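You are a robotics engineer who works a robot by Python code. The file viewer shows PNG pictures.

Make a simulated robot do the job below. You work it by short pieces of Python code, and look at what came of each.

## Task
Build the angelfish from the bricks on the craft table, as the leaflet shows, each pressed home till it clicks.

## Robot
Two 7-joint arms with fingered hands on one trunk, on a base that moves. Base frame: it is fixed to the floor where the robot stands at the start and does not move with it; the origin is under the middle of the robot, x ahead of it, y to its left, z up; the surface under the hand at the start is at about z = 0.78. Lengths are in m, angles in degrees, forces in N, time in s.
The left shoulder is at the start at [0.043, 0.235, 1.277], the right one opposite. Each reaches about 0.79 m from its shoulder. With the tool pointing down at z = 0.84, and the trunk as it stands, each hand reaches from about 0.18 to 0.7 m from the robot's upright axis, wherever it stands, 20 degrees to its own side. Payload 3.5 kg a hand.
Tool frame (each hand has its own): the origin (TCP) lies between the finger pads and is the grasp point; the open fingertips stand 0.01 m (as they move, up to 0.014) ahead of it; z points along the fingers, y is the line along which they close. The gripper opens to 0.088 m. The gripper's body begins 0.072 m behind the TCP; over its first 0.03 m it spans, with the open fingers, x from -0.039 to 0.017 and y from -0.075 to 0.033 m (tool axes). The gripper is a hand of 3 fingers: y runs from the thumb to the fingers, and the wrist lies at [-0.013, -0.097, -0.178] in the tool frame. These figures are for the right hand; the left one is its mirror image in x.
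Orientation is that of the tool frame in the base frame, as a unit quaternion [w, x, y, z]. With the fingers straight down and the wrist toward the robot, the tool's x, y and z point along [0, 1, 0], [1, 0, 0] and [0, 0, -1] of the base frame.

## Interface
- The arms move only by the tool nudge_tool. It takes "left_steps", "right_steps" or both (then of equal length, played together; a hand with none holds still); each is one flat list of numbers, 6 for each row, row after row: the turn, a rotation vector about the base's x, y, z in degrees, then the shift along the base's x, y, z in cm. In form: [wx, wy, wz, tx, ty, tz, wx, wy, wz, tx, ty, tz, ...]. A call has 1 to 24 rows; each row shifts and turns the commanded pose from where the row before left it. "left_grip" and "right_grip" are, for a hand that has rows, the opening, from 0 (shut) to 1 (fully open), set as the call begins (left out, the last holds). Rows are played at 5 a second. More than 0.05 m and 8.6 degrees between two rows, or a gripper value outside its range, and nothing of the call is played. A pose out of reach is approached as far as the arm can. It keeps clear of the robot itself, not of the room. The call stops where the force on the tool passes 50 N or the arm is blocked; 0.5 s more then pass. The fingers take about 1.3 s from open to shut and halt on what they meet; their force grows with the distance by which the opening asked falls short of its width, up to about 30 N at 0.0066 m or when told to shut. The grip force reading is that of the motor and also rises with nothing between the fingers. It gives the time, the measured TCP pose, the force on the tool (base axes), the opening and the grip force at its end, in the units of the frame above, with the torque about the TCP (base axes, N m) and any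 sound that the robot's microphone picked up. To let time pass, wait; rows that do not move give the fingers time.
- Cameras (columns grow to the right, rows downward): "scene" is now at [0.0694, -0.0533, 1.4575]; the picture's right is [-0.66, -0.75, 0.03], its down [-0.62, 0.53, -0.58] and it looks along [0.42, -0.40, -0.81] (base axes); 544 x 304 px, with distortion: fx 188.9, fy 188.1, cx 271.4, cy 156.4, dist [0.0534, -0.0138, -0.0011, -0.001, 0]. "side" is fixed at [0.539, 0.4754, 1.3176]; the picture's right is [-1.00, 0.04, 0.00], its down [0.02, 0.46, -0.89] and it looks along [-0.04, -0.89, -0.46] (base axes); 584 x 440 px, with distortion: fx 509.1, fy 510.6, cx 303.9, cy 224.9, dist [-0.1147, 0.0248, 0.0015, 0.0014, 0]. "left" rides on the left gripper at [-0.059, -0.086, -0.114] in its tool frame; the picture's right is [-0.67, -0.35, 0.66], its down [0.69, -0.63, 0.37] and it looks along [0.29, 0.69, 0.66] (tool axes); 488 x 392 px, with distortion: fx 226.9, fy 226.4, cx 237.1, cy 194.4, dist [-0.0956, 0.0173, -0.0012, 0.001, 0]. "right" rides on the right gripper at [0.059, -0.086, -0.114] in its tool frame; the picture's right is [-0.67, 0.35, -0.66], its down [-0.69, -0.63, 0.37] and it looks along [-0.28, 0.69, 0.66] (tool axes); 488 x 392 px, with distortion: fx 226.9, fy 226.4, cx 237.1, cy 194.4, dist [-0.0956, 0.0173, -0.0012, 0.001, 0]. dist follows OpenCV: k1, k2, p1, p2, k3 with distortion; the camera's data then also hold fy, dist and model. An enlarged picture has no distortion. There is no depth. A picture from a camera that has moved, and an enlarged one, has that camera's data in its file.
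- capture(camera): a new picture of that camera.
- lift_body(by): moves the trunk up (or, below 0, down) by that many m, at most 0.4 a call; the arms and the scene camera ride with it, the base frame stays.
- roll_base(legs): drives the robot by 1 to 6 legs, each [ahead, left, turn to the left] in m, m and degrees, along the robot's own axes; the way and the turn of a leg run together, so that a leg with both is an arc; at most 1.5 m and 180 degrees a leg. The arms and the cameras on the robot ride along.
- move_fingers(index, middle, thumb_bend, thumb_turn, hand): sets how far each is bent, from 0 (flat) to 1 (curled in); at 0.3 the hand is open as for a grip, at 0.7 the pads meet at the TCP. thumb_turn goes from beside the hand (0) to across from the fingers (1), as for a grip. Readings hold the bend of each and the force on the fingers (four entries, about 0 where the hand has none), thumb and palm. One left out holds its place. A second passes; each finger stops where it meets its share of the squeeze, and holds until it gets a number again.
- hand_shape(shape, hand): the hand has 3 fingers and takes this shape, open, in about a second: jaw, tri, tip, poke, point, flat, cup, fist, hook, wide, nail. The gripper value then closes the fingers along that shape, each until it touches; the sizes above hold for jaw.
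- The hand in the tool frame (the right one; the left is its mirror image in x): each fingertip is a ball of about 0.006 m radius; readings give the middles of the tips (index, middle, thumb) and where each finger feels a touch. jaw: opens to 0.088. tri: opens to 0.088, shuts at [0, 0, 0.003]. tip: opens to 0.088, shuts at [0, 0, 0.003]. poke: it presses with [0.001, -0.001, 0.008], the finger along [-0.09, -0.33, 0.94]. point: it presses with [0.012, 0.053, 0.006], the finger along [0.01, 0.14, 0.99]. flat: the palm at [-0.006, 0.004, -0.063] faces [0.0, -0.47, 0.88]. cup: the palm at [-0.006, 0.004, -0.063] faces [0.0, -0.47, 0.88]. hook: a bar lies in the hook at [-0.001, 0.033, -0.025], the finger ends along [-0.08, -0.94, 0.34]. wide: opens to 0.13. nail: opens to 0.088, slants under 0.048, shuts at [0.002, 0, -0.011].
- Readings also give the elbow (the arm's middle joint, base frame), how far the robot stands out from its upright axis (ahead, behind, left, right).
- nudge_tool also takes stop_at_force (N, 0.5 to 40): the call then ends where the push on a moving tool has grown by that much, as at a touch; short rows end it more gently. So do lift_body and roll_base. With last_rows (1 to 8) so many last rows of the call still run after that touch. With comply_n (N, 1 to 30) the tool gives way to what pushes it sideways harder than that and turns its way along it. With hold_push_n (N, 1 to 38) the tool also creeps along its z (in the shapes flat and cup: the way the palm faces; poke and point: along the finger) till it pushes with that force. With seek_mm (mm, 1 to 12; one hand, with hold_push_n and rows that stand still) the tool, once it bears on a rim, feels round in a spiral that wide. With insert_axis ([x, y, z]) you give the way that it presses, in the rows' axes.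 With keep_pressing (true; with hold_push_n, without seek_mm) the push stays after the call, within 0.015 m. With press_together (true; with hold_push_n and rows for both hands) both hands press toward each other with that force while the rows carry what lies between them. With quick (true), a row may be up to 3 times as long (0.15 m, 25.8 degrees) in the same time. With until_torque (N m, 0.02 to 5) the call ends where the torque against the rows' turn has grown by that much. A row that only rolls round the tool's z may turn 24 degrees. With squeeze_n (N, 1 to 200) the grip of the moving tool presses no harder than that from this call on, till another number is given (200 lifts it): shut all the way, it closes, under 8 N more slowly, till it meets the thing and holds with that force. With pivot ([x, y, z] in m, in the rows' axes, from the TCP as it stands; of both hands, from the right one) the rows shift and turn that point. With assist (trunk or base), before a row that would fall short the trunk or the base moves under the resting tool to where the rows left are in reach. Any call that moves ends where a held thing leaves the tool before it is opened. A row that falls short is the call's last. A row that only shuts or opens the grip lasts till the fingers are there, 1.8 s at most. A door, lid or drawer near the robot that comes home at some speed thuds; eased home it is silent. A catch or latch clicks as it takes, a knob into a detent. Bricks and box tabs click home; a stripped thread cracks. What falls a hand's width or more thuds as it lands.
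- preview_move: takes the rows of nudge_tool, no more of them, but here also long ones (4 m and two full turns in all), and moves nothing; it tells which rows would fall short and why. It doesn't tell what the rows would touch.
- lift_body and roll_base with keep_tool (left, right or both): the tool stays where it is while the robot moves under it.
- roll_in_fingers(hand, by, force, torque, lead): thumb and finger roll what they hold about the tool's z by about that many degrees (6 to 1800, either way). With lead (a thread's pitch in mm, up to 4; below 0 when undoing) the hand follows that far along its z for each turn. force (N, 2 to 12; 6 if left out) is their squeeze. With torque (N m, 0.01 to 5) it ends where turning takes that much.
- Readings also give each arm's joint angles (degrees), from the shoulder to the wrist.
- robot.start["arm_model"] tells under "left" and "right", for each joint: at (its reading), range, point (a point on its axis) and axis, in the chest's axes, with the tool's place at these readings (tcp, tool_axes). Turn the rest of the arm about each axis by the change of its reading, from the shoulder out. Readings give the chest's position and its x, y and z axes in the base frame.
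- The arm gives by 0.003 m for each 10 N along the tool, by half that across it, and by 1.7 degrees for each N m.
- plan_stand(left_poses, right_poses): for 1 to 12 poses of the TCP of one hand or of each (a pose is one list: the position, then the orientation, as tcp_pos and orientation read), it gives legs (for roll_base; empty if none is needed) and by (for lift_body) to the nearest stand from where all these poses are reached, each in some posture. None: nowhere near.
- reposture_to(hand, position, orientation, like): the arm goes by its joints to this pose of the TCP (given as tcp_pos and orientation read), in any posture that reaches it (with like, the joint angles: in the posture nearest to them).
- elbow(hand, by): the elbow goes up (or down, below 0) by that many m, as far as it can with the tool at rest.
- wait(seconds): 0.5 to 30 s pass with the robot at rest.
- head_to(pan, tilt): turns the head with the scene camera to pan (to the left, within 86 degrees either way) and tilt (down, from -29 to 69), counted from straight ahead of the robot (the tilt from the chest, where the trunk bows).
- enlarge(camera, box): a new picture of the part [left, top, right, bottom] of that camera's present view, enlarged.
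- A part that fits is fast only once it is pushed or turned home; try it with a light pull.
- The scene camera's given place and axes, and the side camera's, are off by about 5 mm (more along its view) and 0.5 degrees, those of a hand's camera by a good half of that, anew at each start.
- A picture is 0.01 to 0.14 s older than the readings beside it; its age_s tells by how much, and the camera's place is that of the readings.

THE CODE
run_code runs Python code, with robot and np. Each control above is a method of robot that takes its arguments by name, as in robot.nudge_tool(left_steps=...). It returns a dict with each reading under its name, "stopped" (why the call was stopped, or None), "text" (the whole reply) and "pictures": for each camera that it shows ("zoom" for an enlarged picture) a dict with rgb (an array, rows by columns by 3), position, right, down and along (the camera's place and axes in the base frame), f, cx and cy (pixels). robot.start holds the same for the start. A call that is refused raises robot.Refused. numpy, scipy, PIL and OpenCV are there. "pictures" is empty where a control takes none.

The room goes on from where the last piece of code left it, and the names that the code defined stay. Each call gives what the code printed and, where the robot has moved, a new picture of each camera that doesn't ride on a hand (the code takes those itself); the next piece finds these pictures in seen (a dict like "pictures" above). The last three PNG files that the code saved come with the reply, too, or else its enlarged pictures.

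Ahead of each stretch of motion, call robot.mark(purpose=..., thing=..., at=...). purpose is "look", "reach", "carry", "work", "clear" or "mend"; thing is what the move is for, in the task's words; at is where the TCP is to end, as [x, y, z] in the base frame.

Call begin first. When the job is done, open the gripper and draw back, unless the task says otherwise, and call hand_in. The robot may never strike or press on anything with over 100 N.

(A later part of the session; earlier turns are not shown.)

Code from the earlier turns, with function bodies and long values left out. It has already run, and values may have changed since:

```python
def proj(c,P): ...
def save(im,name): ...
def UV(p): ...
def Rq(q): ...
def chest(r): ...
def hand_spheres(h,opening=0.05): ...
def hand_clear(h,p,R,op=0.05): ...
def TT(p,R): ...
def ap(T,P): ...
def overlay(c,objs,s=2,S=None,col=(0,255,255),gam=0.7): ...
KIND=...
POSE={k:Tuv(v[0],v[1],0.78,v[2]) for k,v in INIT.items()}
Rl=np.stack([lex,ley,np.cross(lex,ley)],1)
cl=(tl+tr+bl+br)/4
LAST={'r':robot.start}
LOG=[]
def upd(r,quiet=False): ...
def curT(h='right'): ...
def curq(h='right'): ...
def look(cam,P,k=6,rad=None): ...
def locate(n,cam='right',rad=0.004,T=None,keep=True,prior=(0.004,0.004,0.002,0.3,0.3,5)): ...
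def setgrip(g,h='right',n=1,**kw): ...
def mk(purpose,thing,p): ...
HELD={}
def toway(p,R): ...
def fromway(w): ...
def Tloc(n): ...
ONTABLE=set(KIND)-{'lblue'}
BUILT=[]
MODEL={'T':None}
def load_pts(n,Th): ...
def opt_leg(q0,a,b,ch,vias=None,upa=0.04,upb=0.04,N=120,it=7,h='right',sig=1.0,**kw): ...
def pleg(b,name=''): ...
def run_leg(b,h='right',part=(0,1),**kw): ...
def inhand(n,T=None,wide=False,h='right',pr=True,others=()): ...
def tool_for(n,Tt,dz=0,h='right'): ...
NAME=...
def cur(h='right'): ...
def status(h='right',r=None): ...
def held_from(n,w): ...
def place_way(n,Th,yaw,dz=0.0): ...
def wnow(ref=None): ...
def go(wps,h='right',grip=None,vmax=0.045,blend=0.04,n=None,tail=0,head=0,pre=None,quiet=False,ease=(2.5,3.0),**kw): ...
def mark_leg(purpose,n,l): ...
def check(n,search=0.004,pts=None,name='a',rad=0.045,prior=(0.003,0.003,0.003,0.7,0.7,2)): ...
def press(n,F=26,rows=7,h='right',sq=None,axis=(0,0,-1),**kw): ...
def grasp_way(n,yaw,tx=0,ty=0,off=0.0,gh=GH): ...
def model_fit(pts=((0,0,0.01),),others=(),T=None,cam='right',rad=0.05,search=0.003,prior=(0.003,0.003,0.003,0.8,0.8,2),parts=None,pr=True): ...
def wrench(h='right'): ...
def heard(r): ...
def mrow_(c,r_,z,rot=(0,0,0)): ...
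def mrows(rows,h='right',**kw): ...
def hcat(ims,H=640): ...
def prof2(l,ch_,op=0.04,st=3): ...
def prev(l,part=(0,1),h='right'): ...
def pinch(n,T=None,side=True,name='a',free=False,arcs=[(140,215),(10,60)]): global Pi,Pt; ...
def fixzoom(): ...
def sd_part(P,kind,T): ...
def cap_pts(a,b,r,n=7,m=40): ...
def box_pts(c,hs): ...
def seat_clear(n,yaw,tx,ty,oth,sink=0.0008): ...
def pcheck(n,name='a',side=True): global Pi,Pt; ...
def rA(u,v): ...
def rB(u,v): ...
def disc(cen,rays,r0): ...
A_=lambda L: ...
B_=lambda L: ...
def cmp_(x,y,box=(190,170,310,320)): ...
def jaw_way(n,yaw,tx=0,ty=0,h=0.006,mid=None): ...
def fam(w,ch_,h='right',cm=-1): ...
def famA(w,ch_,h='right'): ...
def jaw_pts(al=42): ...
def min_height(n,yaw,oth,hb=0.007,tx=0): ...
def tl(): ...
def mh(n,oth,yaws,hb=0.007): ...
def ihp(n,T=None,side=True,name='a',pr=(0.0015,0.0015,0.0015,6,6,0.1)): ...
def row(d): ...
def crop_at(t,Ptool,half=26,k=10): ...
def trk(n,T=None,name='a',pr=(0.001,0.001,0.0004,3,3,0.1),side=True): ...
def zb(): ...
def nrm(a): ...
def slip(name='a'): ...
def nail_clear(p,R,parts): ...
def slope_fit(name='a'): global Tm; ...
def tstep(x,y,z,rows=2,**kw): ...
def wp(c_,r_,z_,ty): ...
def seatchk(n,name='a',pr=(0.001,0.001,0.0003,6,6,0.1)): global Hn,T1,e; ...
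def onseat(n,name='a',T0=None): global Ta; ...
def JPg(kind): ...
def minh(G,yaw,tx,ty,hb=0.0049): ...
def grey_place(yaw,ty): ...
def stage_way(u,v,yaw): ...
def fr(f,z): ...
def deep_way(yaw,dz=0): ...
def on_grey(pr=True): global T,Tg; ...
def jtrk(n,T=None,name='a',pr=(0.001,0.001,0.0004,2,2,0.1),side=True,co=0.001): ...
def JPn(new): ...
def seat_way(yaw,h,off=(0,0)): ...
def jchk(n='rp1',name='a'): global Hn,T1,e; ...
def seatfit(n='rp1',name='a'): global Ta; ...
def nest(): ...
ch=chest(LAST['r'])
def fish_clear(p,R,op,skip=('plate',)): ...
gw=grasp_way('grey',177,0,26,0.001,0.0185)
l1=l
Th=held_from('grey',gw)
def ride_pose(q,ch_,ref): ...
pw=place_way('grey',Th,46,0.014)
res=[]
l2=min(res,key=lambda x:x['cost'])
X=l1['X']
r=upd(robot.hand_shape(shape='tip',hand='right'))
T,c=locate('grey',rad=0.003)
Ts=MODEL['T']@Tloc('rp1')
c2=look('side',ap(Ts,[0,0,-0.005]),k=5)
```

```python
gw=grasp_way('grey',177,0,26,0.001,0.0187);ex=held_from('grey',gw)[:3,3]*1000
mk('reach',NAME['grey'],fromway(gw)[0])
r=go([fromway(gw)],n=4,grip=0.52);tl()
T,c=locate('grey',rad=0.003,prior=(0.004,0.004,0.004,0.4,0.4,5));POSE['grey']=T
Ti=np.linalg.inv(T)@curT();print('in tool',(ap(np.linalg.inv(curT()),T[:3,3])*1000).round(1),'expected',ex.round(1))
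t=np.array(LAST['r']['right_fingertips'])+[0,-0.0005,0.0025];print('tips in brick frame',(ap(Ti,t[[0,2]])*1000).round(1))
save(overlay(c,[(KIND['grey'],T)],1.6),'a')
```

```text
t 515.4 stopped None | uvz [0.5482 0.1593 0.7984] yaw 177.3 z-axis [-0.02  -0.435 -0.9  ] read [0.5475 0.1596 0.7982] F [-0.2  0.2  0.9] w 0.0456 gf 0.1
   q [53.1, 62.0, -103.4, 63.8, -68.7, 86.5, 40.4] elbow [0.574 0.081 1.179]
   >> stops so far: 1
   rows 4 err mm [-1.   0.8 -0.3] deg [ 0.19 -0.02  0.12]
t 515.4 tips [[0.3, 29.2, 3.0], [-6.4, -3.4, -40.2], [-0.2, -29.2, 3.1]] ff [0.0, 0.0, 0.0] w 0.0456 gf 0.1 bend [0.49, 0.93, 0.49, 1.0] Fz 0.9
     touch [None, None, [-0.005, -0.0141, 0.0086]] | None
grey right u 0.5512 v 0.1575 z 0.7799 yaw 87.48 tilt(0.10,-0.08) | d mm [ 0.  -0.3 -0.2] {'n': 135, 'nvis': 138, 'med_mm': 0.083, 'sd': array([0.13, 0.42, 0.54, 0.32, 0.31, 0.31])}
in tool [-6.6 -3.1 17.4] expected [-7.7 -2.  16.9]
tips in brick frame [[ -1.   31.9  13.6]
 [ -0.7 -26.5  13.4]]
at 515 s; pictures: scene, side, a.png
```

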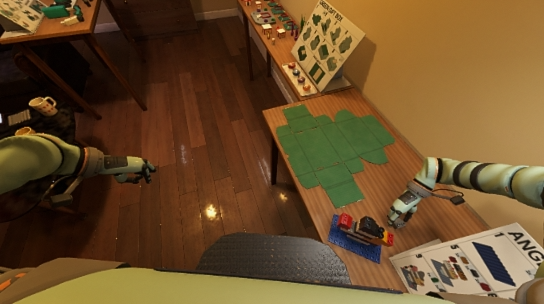

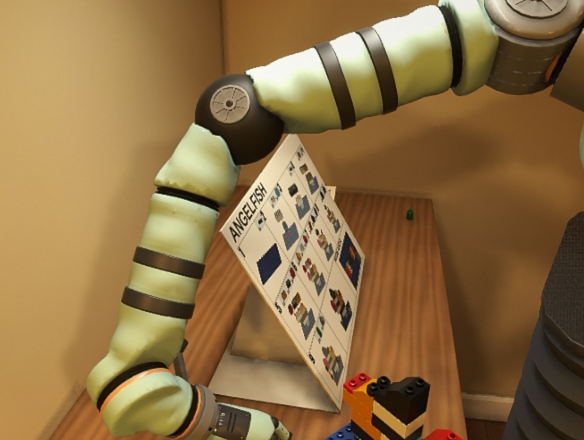

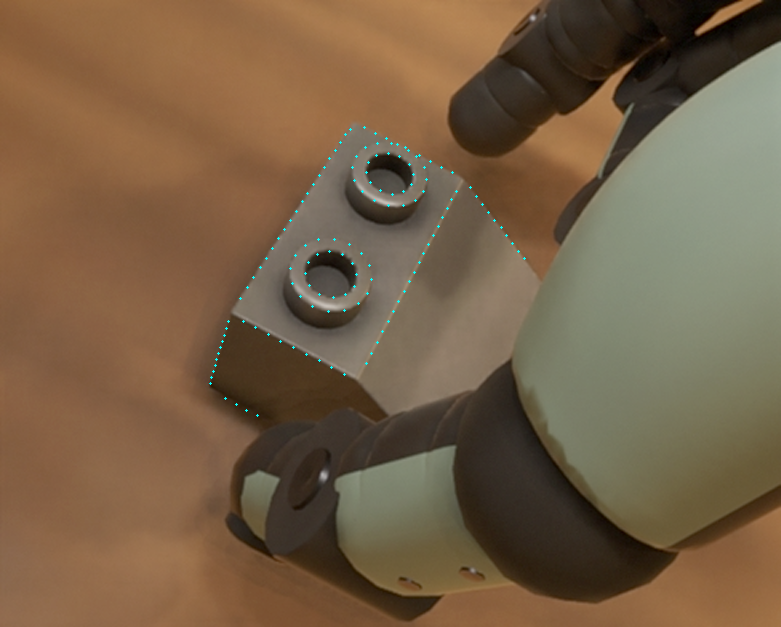

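```python
r=setgrip(0,squeeze_n=20);tl();ONTABLE.discard('grey');T,c=inhand('grey',POSE['grey']);save(overlay(c,[(KIND['grey'],T)],1.6),'a')
Th=HELD['grey'];ch=chest(LAST['r'])
pw=place_way('grey',Th,46,0.013);pw[:3]+=UV(MODEL['T'][:3,:3]@np.r_[0.001,-0.036,0]);print(pw.round(3))
res=[]
for vias in ([[0.52,0.16,0.93,170,0,25],[0.42,0.08,0.98,140,0,30],[0.36,0.01,0.88,80,0,30]],
             [[0.52,0.18,0.95,170,0,25],[0.40,0.12,0.99,130,-10,30],[0.35,0.04,0.88,70,-10,28]]):
    l2=opt_leg(curq(),wnow(177),pw,ch,vias=vias,upa=0.04,upb=0.012,skip=('grey',),load=load_pts('grey',Th),N=160,it=9,op=0.03,endm=0.01);pleg(l2);res.append(l2)
l2=min(res,key=lambda x:x['cost']);prof2(l2,ch,0.03)
```

```text
t 517.1 stopped None | uvz [0.5486 0.1597 0.7981] yaw 177.3 z-axis [-0.02  -0.435 -0.9  ] read [0.5479 0.16   0.7978] F [ 0.1 -0.2 -0.7] w 0.0244 gf 19.9
   q [53.1, 61.8, -103.4, 63.5, -68.7, 86.6, 40.2] elbow [0.572 0.081 1.18 ]
   >> stops so far: 1
   tips [[0.001, 0.0181, 0.0036], [-0.0071, -0.0024, -0.0449], [0.0006, -0.0198, 0.0011]] ff [18.1, 0.0, 0.0, 0.0, 18.0, 0.0]
t 517.1 tips [[1.0, 18.1, 3.6], [-7.1, -2.4, -44.9], [0.6, -19.8, 1.1]] ff [18.1, 0.0, 18.0] w 0.0244 gf 19.9 bend [0.59, 0.97, 0.59, 1.0] Fz -0.7
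     touch [[0.001, 0.0164, 0.0031], None, [-0.0004, -0.0157, 0.0022]] | None
held grey u 0.5516 v 0.1586 z 0.7814 yaw 89.39 tilt(-0.61,-1.17) in tool mm [-6.43 -2.99 15.41] x-axis [-0.89   0.037 -0.454] z [ 0.454  0.009 -0.891] {'n': 121, 'nvis': 124, 'med_mm': 0.072, 'sd': array([0.22, 0.64, 0.74, 0.6 , 0.53, 0.32])}
[ 0.393  0.072  0.816 44.045 -0.502 27.192]
 cost 1.23 arm/hand/self/joint/err/viol/len [35 28 98 13  3  0 87] qend [-10  81 -78 126 102  60 -36]
 cost 1.27 arm/hand/self/joint/err/viol/len [35 31 98 12  3  0 86] qend [  18   80 -112  126   97   76  -33]
0 [  0.55   0.16   0.8  177.29   0.03  25.83] [  53   61 -103   62  -69   87   39] 40 92 259 44
3 [  0.54   0.16   0.84 173.87   0.03  25.99] [  56   68 -103   72  -68   86   46] 51 72 254 44
6 [  0.53   0.16   0.88 166.19   0.03  26.37] [  58   77 -101   83  -65   83   56] 63 45 241 46
9 [  0.5    0.16   0.93 159.08   0.    26.81] [ 61  86 -99  97 -62  78  68] 72 28 217 47
12 [  0.46   0.13   0.96 155.61  -0.06  27.24] [ 61  95 -99 112 -62  71  78] 65 55 177 32
15 [  0.41   0.09   0.96 148.6   -0.08  27.82] [  57  102 -101  126  -60   57   88] 44 63 133 18
18 [  0.39   0.06   0.94 136.89   0.01  28.37] [  50  105 -106  131  -51   40   89] 36 58 114 13
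21 [  0.37   0.04   0.91 124.77   0.1   28.81] [  41  105 -109  131  -31   26   76] 35 56 111 13
24 [  0.36   0.03   0.89 112.51   0.17  29.14] [  25  103 -102  130    7   20   44] 36 55 116 14
27 [  0.36   0.02   0.87 100.38   0.2   29.33] [  7  99 -91 127  41  23  12] 39 55 120 17
30 [ 0.36  0.01  0.85 88.66  0.19 29.32] [ -3  95 -86 125  60  30  -5] 45 58 124 19
33 [ 0.36  0.02  0.84 77.59  0.11 29.1 ] [ -7  91 -84 124  71  38 -15] 54 59 129 20
36 [ 0.37  0.03  0.83 67.41 -0.03 28.7 ] [-10  89 -83 124  81  44 -22] 64 61 133 20
39 [ 0.38  0.04  0.83 58.29 -0.19 28.19] [-11  86 -81 125  89  50 -28] 74 58 119 19
42 [ 0.39  0.06  0.82 50.38 -0.36 27.65] [-10  84 -80 126  97  56 -32] 83 50 107 18
45 [ 0.39  0.07  0.82 44.04 -0.5  27.19] [-10  81 -78 126 102  60 -36] 84 41 98 18
at 517 s; pictures: scene, side, a.png
```

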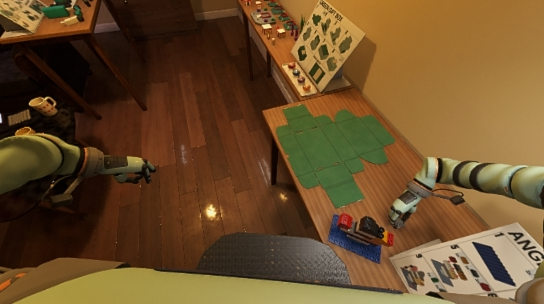

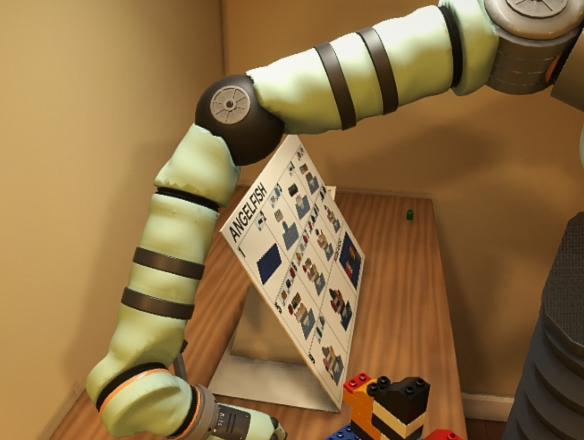

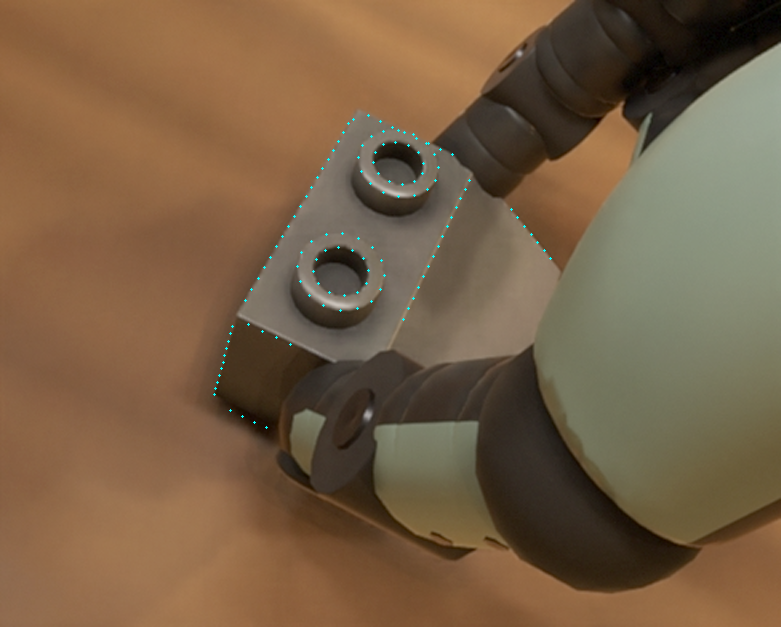

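```python
l2=res[1];prof2(l2,ch,0.03,st=5);print('min q6',l2['Q'][:,5].min())
prev(l2)
mark_leg('carry','grey',l2);r=run_leg(l2,part=(0,0.42),vmax=0.035);print(heard(r));print('pred',l2['Q'][19].round())
T,c=inhand('grey');save(overlay(c,[(KIND['grey'],T)],1.6),'a')
```

```text
0 [  0.55   0.16   0.8  177.29   0.03  25.83] [  53   61 -103   62  -69   87   39] 40 92 259 44
5 [  0.54   0.16   0.86 169.39  -0.08  25.67] [  58   73 -101   78  -66   85   51] 61 58 250 46
10 [  0.51   0.17   0.94 154.45  -0.89  25.64] [ 60  88 -98  97 -59  77  69] 78 31 228 47
15 [  0.43   0.13   0.99 144.64  -4.62  27.19] [ 59 103 -97 120 -51  63  81] 54 63 160 24
20 [  0.38   0.07   0.96 127.26  -6.85  28.86] [  48  111 -107  132  -30   40   70] 35 59 117 12
25 [  0.37   0.03   0.92 107.14  -6.42  29.31] [  39  108 -119  131   17   32   27] 40 59 123 13
30 [ 0.37  0.02  0.89 87.66 -5.35 29.34] [  27  100 -121  128   53   46   -9] 50 64 134 16
35 [ 0.37  0.02  0.86 70.   -3.91 28.96] [  19   92 -119  125   69   61  -23] 66 66 144 19
40 [ 0.38  0.04  0.84 55.13 -2.17 28.15] [  16   85 -116  126   84   70  -29] 78 59 120 18
45 [ 0.39  0.07  0.82 44.04 -0.5  27.19] [  18   80 -112  126   97   76  -33] 70 41 98 18
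min q6 31.27184581810852
every row is in reach
right fingertips at the last pose, as now bent (base frame): [[0.414, 0.004, 0.814], [0.411, -0.032, 0.853], [0.382, -0.017, 0.814]]
t 519.5 stopped None | uvz [0.4386 0.1311 0.9896] yaw 144.8 z-axis [-0.321 -0.332 -0.887] read [0.4391 0.1312 0.989 ] F [ 0.1 -0.2  0.1] w 0.0244 gf 19.6
   q [59.5, 102.7, -97.1, 119.8, -51.4, 64.0, 81.2] elbow [ 0.578 -0.067  1.333]
   >> stops so far: 1
   rows 10 err mm [-0.2  0.2  1.5] deg [ 0.04  0.17 -0.33]
[]
pred [  50.  111. -105.  132.  -36.   44.   75.]
held grey u 0.4361 v 0.1266 z 0.9725 yaw 54.59 tilt(5.25,0.80) in tool mm [-3.18 -1.91 17.53] x-axis [-0.917 -0.008 -0.398] z [ 0.398  0.012 -0.917] {'n': 124, 'nvis': 124, 'med_mm': 0.074, 'sd': array([0.23, 0.59, 0.66, 0.53, 0.49, 0.33])}
at 520 s; pictures: scene, side, a.png
```

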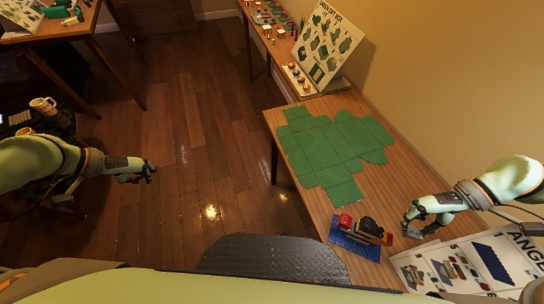

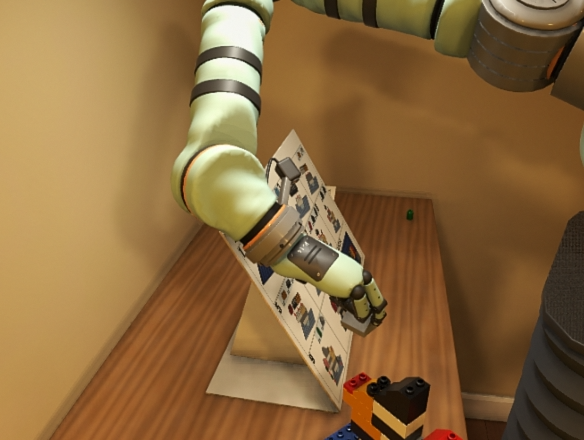

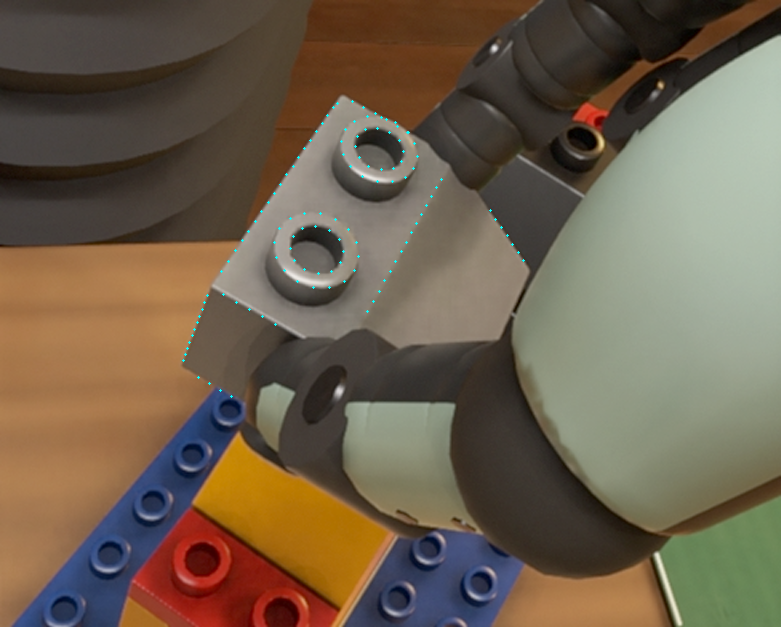

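```python
tl();Ti=np.linalg.inv(HELD['grey']);t=np.array(LAST['r']['right_fingertips'])+[0,-0.0005,0.0025];print('tips in brick frame',(ap(Ti,t[[0,2]])*1000).round(1))
tc=LAST['r']['right_touch'];print('touch in brick',(ap(Ti,np.array([tc[0],tc[2]])+[0,-0.0005,0.0025])*1000).round(1))
print('before',(ap(np.linalg.inv(Th),np.array([[0.001,0.0164,0.0031],[-0.0004,-0.0157,0.0022]])+[0,-0.0005,0.0025])*1000).round(1))
c2=look('side',ap(T,[0,0,0.012]),k=6);c3=look('scene',ap(T,[0,0,0.012]),k=6)
save(hcat([overlay(c2,[],2),overlay(c3,[],2)],760),'a')
```

```text
t 519.5 tips [[2.9, 18.3, 2.4], [-6.9, -2.1, -48.7], [3.5, -19.4, 2.8]] ff [18.0, 0.0, 18.0] w 0.0244 gf 19.6 bend [0.59, 1.0, 0.58, 0.99] Fz 0.1
     touch [[0.0032, 0.0147, 0.0024], None, [0.0034, -0.0153, 0.0021]] | None
tips in brick frame [[ -0.7  19.5  14.2]
 [ -1.1 -18.2  13.7]]
touch in brick [[ -1.   15.9  14.3]
 [ -0.8 -14.1  14.3]]
before [[ -1.5  18.8  12.3]
 [ -1.  -13.3  12.2]]
at 520 s; pictures: none, as the robot has not moved
```

```python
Th=HELD['grey'];ch=chest(LAST['r'])
pw=place_way('grey',Th,46,0.013);pw[:3]+=UV(MODEL['T'][:3,:3]@np.r_[0.001,-0.036,0]);print(pw.round(3))
res=[]
for vias in ([[0.375,0.06,0.96,122,-7,29],[0.365,0.015,0.87,78,-4,28]],[[0.375,0.06,0.96,122,-10,29],[0.36,0.02,0.88,78,-8,28]]):
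    l3=opt_leg(curq(),wnow(145),pw,ch,vias=vias,upa=0.0,upb=0.012,skip=('grey',),load=load_pts('grey',Th),N=140,it=7,op=0.03,endm=0.01,sig=0.5);pleg(l3);print(l3['Q'][:,5].min());res.append(l3)
l3=min(res,key=lambda x:x['cost']-0.02*min(x['Q'][:,5].min(),32));prof2(l3,ch,0.03,st=5)
if l3['info'][0]>28 and l3['info'][1]>25 and l3['Q'][:,5].min()>25:
    mark_leg('carry','grey',l3);r=run_leg(l3,vmax=0.035);print(heard(r));tl()
    e,a=check('grey',pts=[(0.055,-0.02,0.008),(0.02,-0.02,0.03)])
```

```text
[ 0.395  0.069  0.817 46.606 -0.69  23.622]
 cost 0.93 arm/hand/self/joint/err/viol/len [35 44 97 12  1  0 62] qend [  16   82 -109  127  101   73  -38]
26.766261020654262
 cost 1.00 arm/hand/self/joint/err/viol/len [36 44 97 12  1  1 59] qend [  16   82 -108  127  101   73  -38]
29.015613062852488
0 [  0.44   0.13   0.99 144.76  -4.55  27.13] [ 59 103 -97 119 -51  65  81] 56 64 166 25
5 [  0.41   0.1    0.98 142.86  -3.96  27.24] [  56  106 -100  127  -51   55   83] 40 58 136 17
10 [  0.39   0.06   0.95 132.31  -3.68  27.5 ] [  49  109 -106  131  -40   40   79] 35 58 122 13
15 [  0.38   0.05   0.93 119.63  -3.62  27.73] [  43  109 -112  132  -16   29   60] 36 58 122 12
20 [  0.37   0.03   0.91 105.67  -3.63  27.89] [  35  107 -115  131   24   28   24] 40 58 128 13
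25 [ 0.37  0.02  0.89 91.27 -3.6  27.92] [  26  102 -116  129   52   38   -4] 48 62 135 15
30 [ 0.37  0.02  0.87 77.31 -3.43 27.69] [  19   96 -115  127   67   51  -19] 61 65 143 17
35 [ 0.38  0.02  0.85 64.66 -2.96 27.01] [  14   91 -114  127   77   62  -27] 75 69 139 17
40 [ 0.39  0.04  0.83 54.07 -2.04 25.63] [  13   86 -111  127   88   69  -33] 83 58 116 17
45 [ 0.39  0.07  0.82 46.61 -0.69 23.62] [  16   82 -109  127  101   73  -38] 74 44 97 17
t 523.9 stopped None | uvz [0.3957 0.068  0.8157] yaw 46.9 z-axis [-0.289  0.285 -0.914] read [0.3956 0.0692 0.8154] F [-0.5 -0.  -1.1] w 0.0245 gf 20.8
   q [16.5, 81.6, -109.7, 127.4, 100.0, 73.1, -38.0] elbow [ 0.571 -0.088  1.194]
   >> stops so far: 1
   rows 20 err mm [ 1.2 -1.1 -1.4] deg [0.19 0.22 0.31]
[]
t 523.9 tips [[2.9, 18.3, 2.4], [-6.9, -2.1, -48.7], [2.7, -20.6, 1.4]] ff [17.9, 0.0, 17.9] w 0.0245 gf 20.8 bend [0.59, 1.0, 0.58, 1.0] Fz -1.1
     touch [[0.0031, 0.0159, 0.0036], None, [0.0018, -0.0152, 0.0018]] | None
held grey u 0.3922 v 0.0700 z 0.7978 yaw -42.24 tilt(-0.39,-0.52) in tool mm [-3.61 -1.17 17.97] x-axis [-0.915  0.015 -0.404] z [ 0.404  0.001 -0.915] {'n': 117, 'nvis': 126, 'med_mm': 0.052, 'sd': array([0.19, 0.54, 0.63, 0.49, 0.46, 0.31])}
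model right u 0.3916 v 0.1637 z 0.7800 yaw -43.00 tilt(0.23,0.19) | d mm [ 1.  -1.1 -0.6] {'n': 1969, 'nvis': 2027, 'med_mm': 0.126, 'sd': array([0.04, 0.07, 0.07, 0.05, 0.04, 0.04])}
  >> grey off its seat (col,row,up) mm [  0.27 -36.22  11.13] deg [0.94 0.02 0.76]
at 524 s; pictures: scene, side, a.png
```

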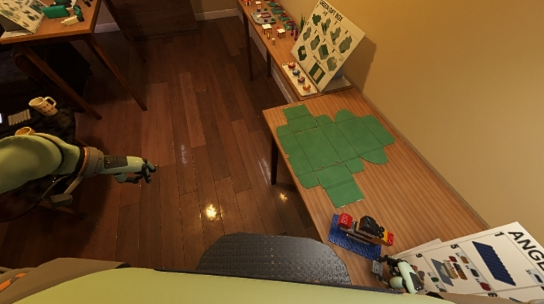

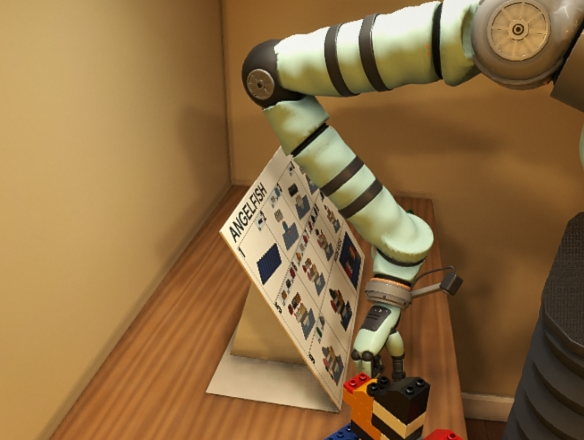

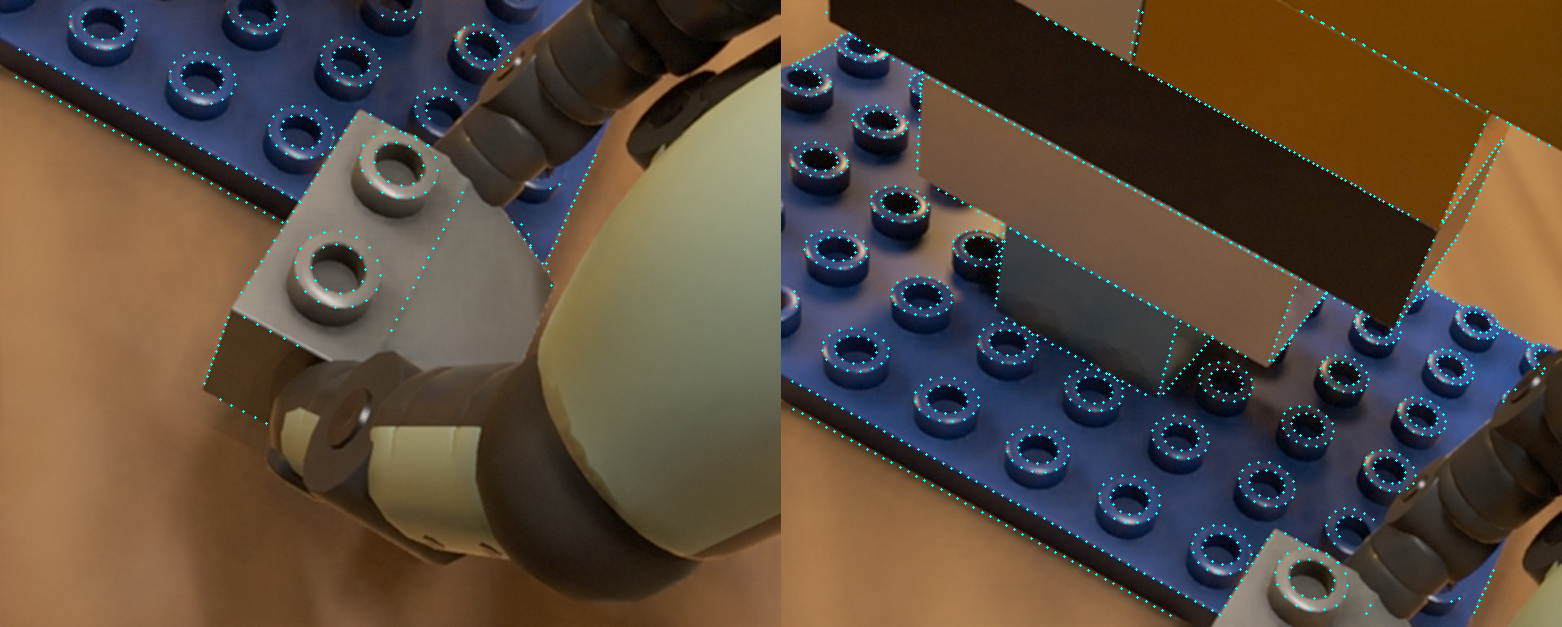

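```python
def fish_clear2(p,R,op):
    H=hand_spheres('right',op);Y=H[:,:3]@R.T+p;best=(1,None,None)
    for n in BUILT:
        t_,nx,ny=KIND[n];hh=0.0064 if t_ in('plate','rplate') else 0.0192
        Q=np.abs(ap(np.linalg.inv(MODEL['T']@Tloc(n)),Y)-[0,0,hh/2])-[nx*0.008,ny*0.008,hh/2]
        if n=='redP': Q=np.abs(ap(np.linalg.inv(MODEL['T']),Y)-Tloc(n)[:3,3]-[0,0,hh/2])-[0.008,0.016,hh/2]
        d=np.linalg.norm(np.maximum(Q,0),axis=1)+np.minimum(Q.max(1),0)-H[:,3]
        if d.min()<best[0]: best=(float(d.min()),n,(H[d.argmin()]*1000).round(0).tolist())
    return round(best[0]*1000,1),best[1],best[2]
print({n:(KIND[n],Tloc(n)[:2,0].round(1).tolist()) for n in ('orB','orA','blk6','redP')})
for dz in (0,0.005,0.007,0.009):
    for orow in (0,-0.015):
        w=place_way('grey',HELD['grey'],46,dz);w[:3]+=UV(MODEL['T'][:3,:3]@np.r_[0,orow,0]);print(dz,orow,fish_clear2(*fromway(w),0.031),(hand_clear('right',*fromway(w),0.031).min()*1000).round(1))
print(cl,Rl)
c=look('side',cl+Rl@np.array([0,0,0]),k=2.2);save(overlay(c,[],2.2),'a')
```

```text
{'orB': (('brick', 3, 2), [1.0, 0.0]), 'orA': (('brick', 3, 2), [1.0, 0.0]), 'blk6': (('brick', 6, 2), [1.0, 0.0]), 'redP': (('plate', 2, 1), [0.0, 1.0])}
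0 0 (11.6, 'orB', [10.0, 35.0, -40.0, 10.0]) 12.5
0 -0.015 (11.6, 'orB', [10.0, 35.0, -40.0, 10.0]) 12.0
0.005 0 (7.6, 'orB', [10.0, 35.0, -40.0, 10.0]) 13.9
0.005 -0.015 (7.6, 'orB', [10.0, 35.0, -40.0, 10.0]) 14.4
0.007 0 (6.1, 'orB', [10.0, 35.0, -40.0, 10.0]) 14.5
0.007 -0.015 (6.1, 'orB', [10.0, 35.0, -40.0, 10.0]) 15.3
0.009 0 (4.8, 'orB', [10.0, 35.0, -40.0, 10.0]) 15.2
0.009 -0.015 (4.8, 'orB', [10.0, 35.0, -40.0, 10.0]) 16.3
[ 0.4857 -0.2327  0.9152] [[-0.2298 -0.4873  0.8425]
 [-0.9732  0.1175 -0.1976]
 [-0.0027 -0.8653 -0.5012]]
at 524 s; pictures: a.png
```

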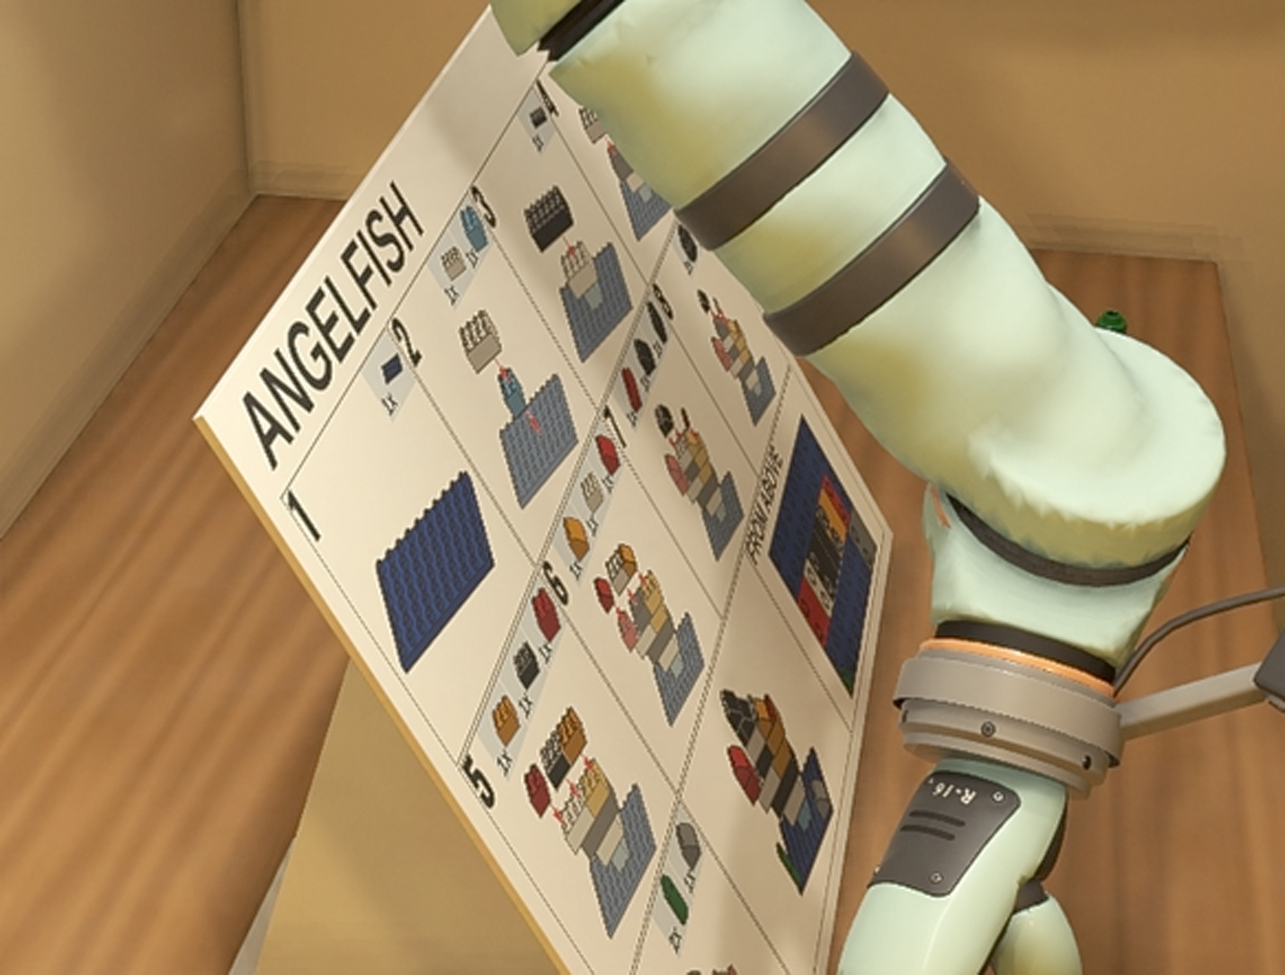

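```python
import cv2
def rect_leaf(c,x0,x1,y0,y1,res=0.00018):
    xs=np.arange(x0,x1,res);ys=np.arange(y0,y1,res);Xg,Yg=np.meshgrid(xs,ys)
    P=cl+Xg[...,None]*Rl[:,0]+Yg[...,None]*Rl[:,1]
    px=np.array(proj(c,P.reshape(-1,3)));px=px if px.shape[-1]==2 else px.T
    return cv2.remap(c['rgb'],px[:,0].reshape(Xg.shape).astype(np.float32),px[:,1].reshape(Xg.shape).astype(np.float32),cv2.INTER_CUBIC)
c=look('side',cl+Rl@np.array([0.10,0.105,0]),k=6);c_=look('side',cl+Rl@np.array([-0.06,0.105,0]),k=5)
save(hcat([rect_leaf(c_,-0.13,0.02,0.05,0.16),rect_leaf(c,0.02,0.215,0.05,0.16)],620),'a')
```

```text
at 524 s; pictures: a.png
```

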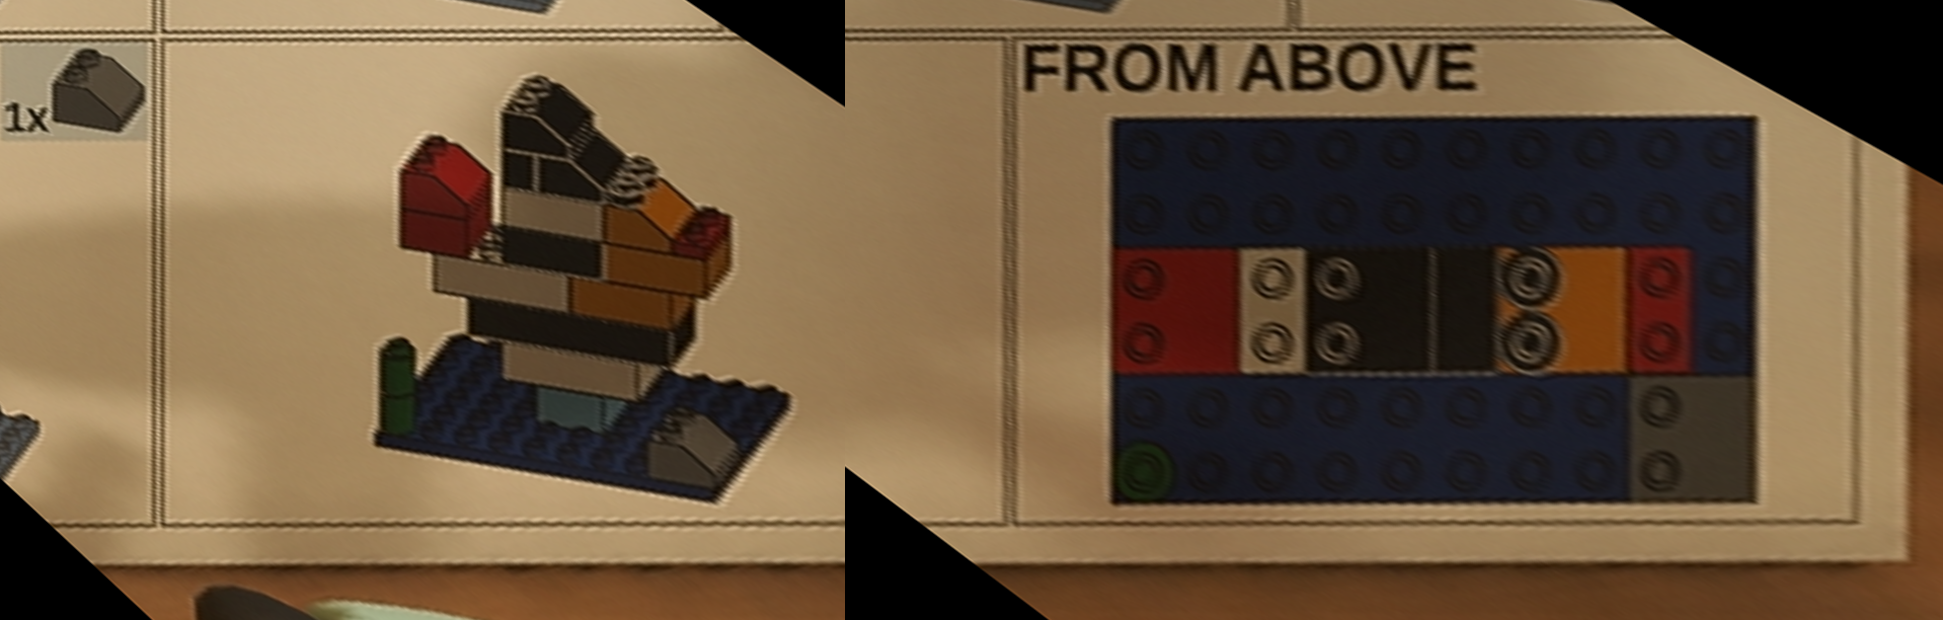

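```python
def seat_tool(n,off,dz):
    Tt_=MODEL['T']@TT([off[0],off[1],0],np.eye(3))@Tloc(n);return tool_for(n,Tt_,dz)
t1=seat_tool('grey',(0,-0.022),0.0085);t2=seat_tool('grey',(0,0),0.007)
print(toway(*t1).round(3),toway(*t2).round(3))
mk('carry',NAME['grey'],t2[0])
r=go([t1,t2],n=7,blend=0.008);tl();print(heard(r))
e,a=check('grey',pts=[(0.045,-0.025,0.008),(0.01,-0.02,0.02)])
```

```text
[ 0.405  0.079  0.813 46.157  0.259 23.883] [ 0.42   0.095  0.811 46.157  0.259 23.883]
t 525.7 stopped None | uvz [0.4192 0.0935 0.8124] yaw 46.0 z-axis [-0.29   0.274 -0.917] read [0.4186 0.0938 0.8102] F [ 1.   0.  -0.8] w 0.0245 gf 20.1
   q [21.4, 82.6, -108.4, 126.1, 107.8, 67.3, -35.5] elbow [ 0.575 -0.077  1.202]
   >> stops so far: 1
   rows 7 err mm [-1.1 -1.3  1. ] deg [-0.27 -0.26 -0.16]
t 525.7 tips [[2.9, 18.3, 2.4], [-6.9, -2.1, -48.7], [2.7, -20.6, 1.4]] ff [17.9, 0.1, 17.8] w 0.0245 gf 20.1 bend [0.59, 1.0, 0.58, 1.0] Fz -0.8
     touch [[0.0026, 0.0157, 0.0035], None, [0.0019, -0.0157, 0.0011]] | None
[]
held grey u 0.4154 v 0.0950 z 0.7947 yaw -43.21 tilt(0.10,0.70) in tool mm [-3.55 -1.48 17.68] x-axis [-0.914  0.014 -0.405] z [ 0.405  0.005 -0.914] {'n': 116, 'nvis': 125, 'med_mm': 0.08, 'sd': array([0.2 , 0.58, 0.67, 0.51, 0.5 , 0.33])}
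model right u 0.3914 v 0.1634 z 0.7807 yaw -42.91 tilt(0.28,0.26) | d mm [-0.2 -0.2  0.7] {'n': 1904, 'nvis': 1974, 'med_mm': 0.133, 'sd': array([0.04, 0.05, 0.07, 0.06, 0.04, 0.04])}
  >> grey off its seat (col,row,up) mm [ 0.19 -1.91  7.47] deg [-0.2  -0.43 -0.31]
at 526 s; pictures: scene, side, a.png
```

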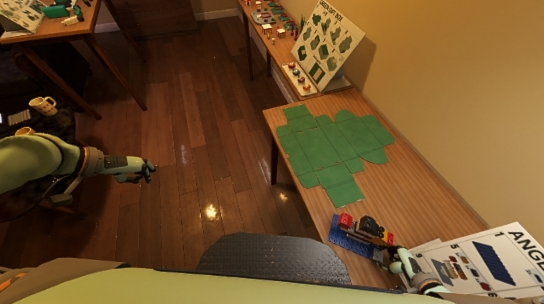

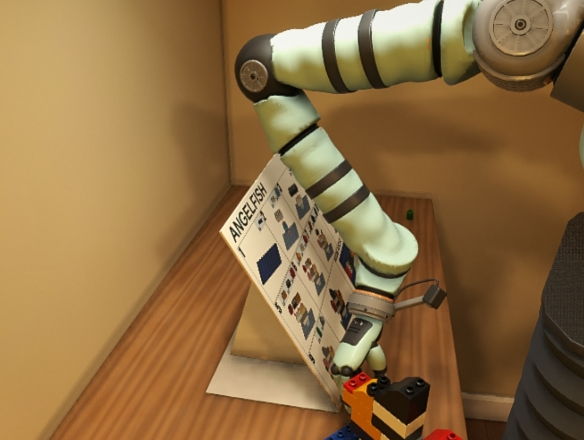

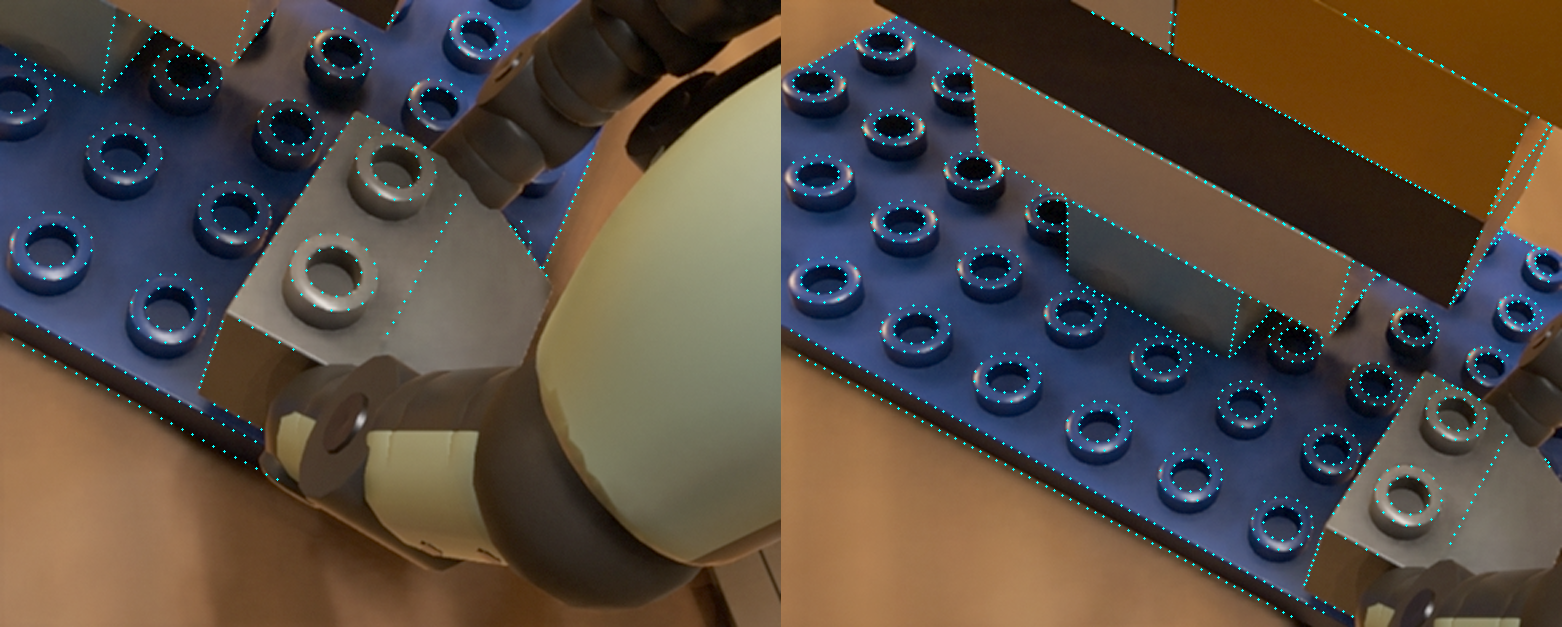

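```python
PT=[(0.045,-0.025,0.008),(0.01,-0.02,0.02)]
mk('carry',NAME['grey'],cur()[0]-[0,0,0.002])
r=mrows([mrow_(-e[0]*500,-e[1]*500,-1.0,(0,0,0.15))]*2);e,a=check('grey',search=0.0024,pts=PT)
if np.linalg.norm(e[:2])<0.0007 and abs(a[2])<1:
    r=press('grey',18,rows=8,comply_n=1);wrench();print('HEARD',heard(r));e,a=check('grey',pts=PT)
```

```text
t 526.5 stopped None | uvz [0.4209 0.0965 0.8115] yaw 46.6 z-axis [-0.293  0.271 -0.917] read [0.4208 0.0975 0.8094] F [0.4 0.3 0.3] w 0.0245 gf 20.5
   q [21.8, 82.5, -108.4, 125.5, 108.1, 66.3, -35.0] elbow [ 0.578 -0.078  1.202]
   >> stops so far: 1
held grey u 0.4170 v 0.0977 z 0.7942 yaw -42.82 tilt(0.15,0.89) in tool mm [-3.49 -1.72 17.39] x-axis [-0.913  0.01  -0.407] z [ 0.407  0.008 -0.913] {'n': 114, 'nvis': 125, 'med_mm': 0.068, 'sd': array([0.2 , 0.58, 0.67, 0.51, 0.51, 0.33])}
model right u 0.3913 v 0.1645 z 0.7818 yaw -42.88 tilt(0.30,0.27) | d mm [-0.1  1.1  1.1] {'n': 1902, 'nvis': 1965, 'med_mm': 0.131, 'sd': array([0.04, 0.05, 0.07, 0.06, 0.04, 0.04])}
  >> grey off its seat (col,row,up) mm [0.26 0.45 5.83] deg [-0.35 -0.53  0.06]
t 528.4 stopped None | uvz [0.421  0.0966 0.8017] yaw 46.3 z-axis [-0.292  0.274 -0.916] read [0.4199 0.0966 0.8015] F [ 0.2  1.1 17.2] w 0.0251 gf 19.3
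   q [21.3, 81.1, -108.1, 123.3, 107.6, 66.1, -33.7] elbow [ 0.571 -0.075  1.193]
   >> heard: click | stops so far: 1
   t 528.4 tips [[0.0029, 0.0183, 0.0024], [-0.0069, -0.0021, -0.0487], [0.0031, -0.0198, 0.0023]] ff [21.3, 0.1, 0.0, 0.0, 21.0, 0.0] w 0.0251 gf 19.3
   mean [0.64, -0.33, 11.61] torque [0.06, 0.04, 0.0]
   on model F(col,row,z) [  0.6  -0.8 -17.2] line at neck joints (col,row) mm [array([ 63.6, -29.2]), array([ 64.3, -30.1])]
HEARD ['heard: click']
held grey u 0.4171 v 0.0986 z 0.7861 yaw -42.63 tilt(-0.20,-0.24) in tool mm [-2.41 -1.31 15.99] x-axis [-0.916  0.019 -0.401] z [ 0.401 -0.009 -0.916] {'n': 115, 'nvis': 129, 'med_mm': 0.078, 'sd': array([0.24, 0.83, 0.9 , 0.69, 0.53, 0.34])}
model right u 0.3918 v 0.1650 z 0.7801 yaw -42.99 tilt(0.29,0.33) | d mm [ 0.5  0.4 -1.7] {'n': 1994, 'nvis': 2053, 'med_mm': 0.137, 'sd': array([0.04, 0.05, 0.07, 0.06, 0.04, 0.04])}
  >> grey off its seat (col,row,up) mm [-0.2   0.63 -0.62] deg [0.75 0.02 0.36]
at 528 s; pictures: scene, side, a.png
```

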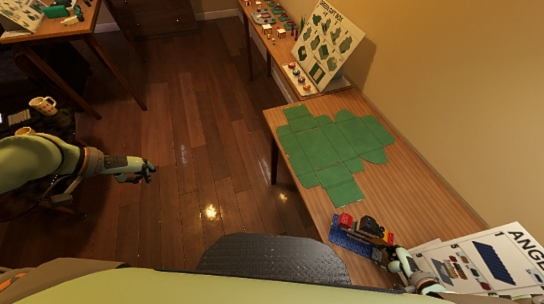

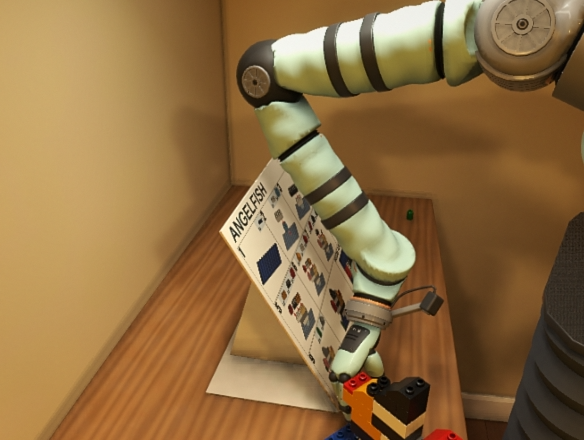

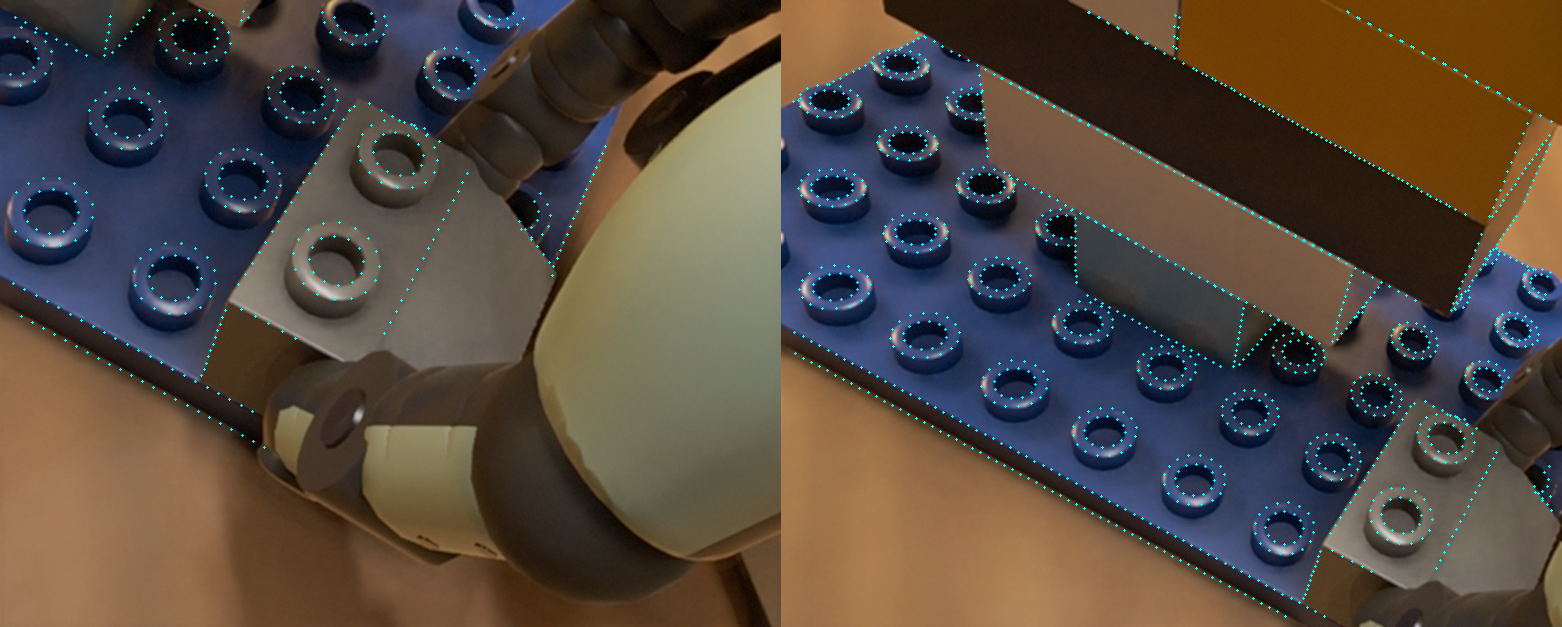

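```python
HELD.pop('grey',None)
p0,R0=cur();p0=p0+[0,0,0.0];Mx=MODEL['T'][:3,:3];Tgs=MODEL['T']@Tloc('grey')
for dc,dz in ((0.004,0.010),(0.006,0.010),(0.008,0.010),(0.006,0.012),(0.008,0.012),(0.008,0.014),(0.010,0.010),(0.004,0.014)):
    o=[]
    for orow in np.linspace(0,-0.05,11):
        p=p0+Mx@np.array([dc,orow,dz]);tip=p+R0@np.array([0.001,0.027,0.0055])
        o.append((fish_clear2(p,R0,0.042)[0],hand_clear('right',p,R0,0.042).min()*1000,(sd_part(tip[None],KIND['grey'],Tgs)[0]-0.0067)*1000))
    print(dc,dz,np.min(o,0).round(1))
print(ONTABLE,{k:UV(POSE[k][:3,3]).round(4) for k in ('grA','grB')},KIND['grA'])
```

```text
0.004 0.01 [ 8.9 11.4 -2.5]
0.006 0.01 [10.6  9.6 -1.3]
0.008 0.01 [12.3  7.7 -0. ]
0.006 0.012 [ 9.6 10.3  0.3]
0.008 0.012 [11.4  8.5  1.5]
0.008 0.014 [10.6  9.2  3.1]
0.01 0.01 [14.   5.9  1.2]
0.004 0.014 [ 6.9 12.9  0.7]
{'grB', 'grA'} {'grA': array([ 0.3422, -0.5416,  0.7794]), 'grB': array([ 0.6995, -0.5971,  0.7797])} ('round', 1, 1)
at 528 s; pictures: none, as the robot has not moved
```

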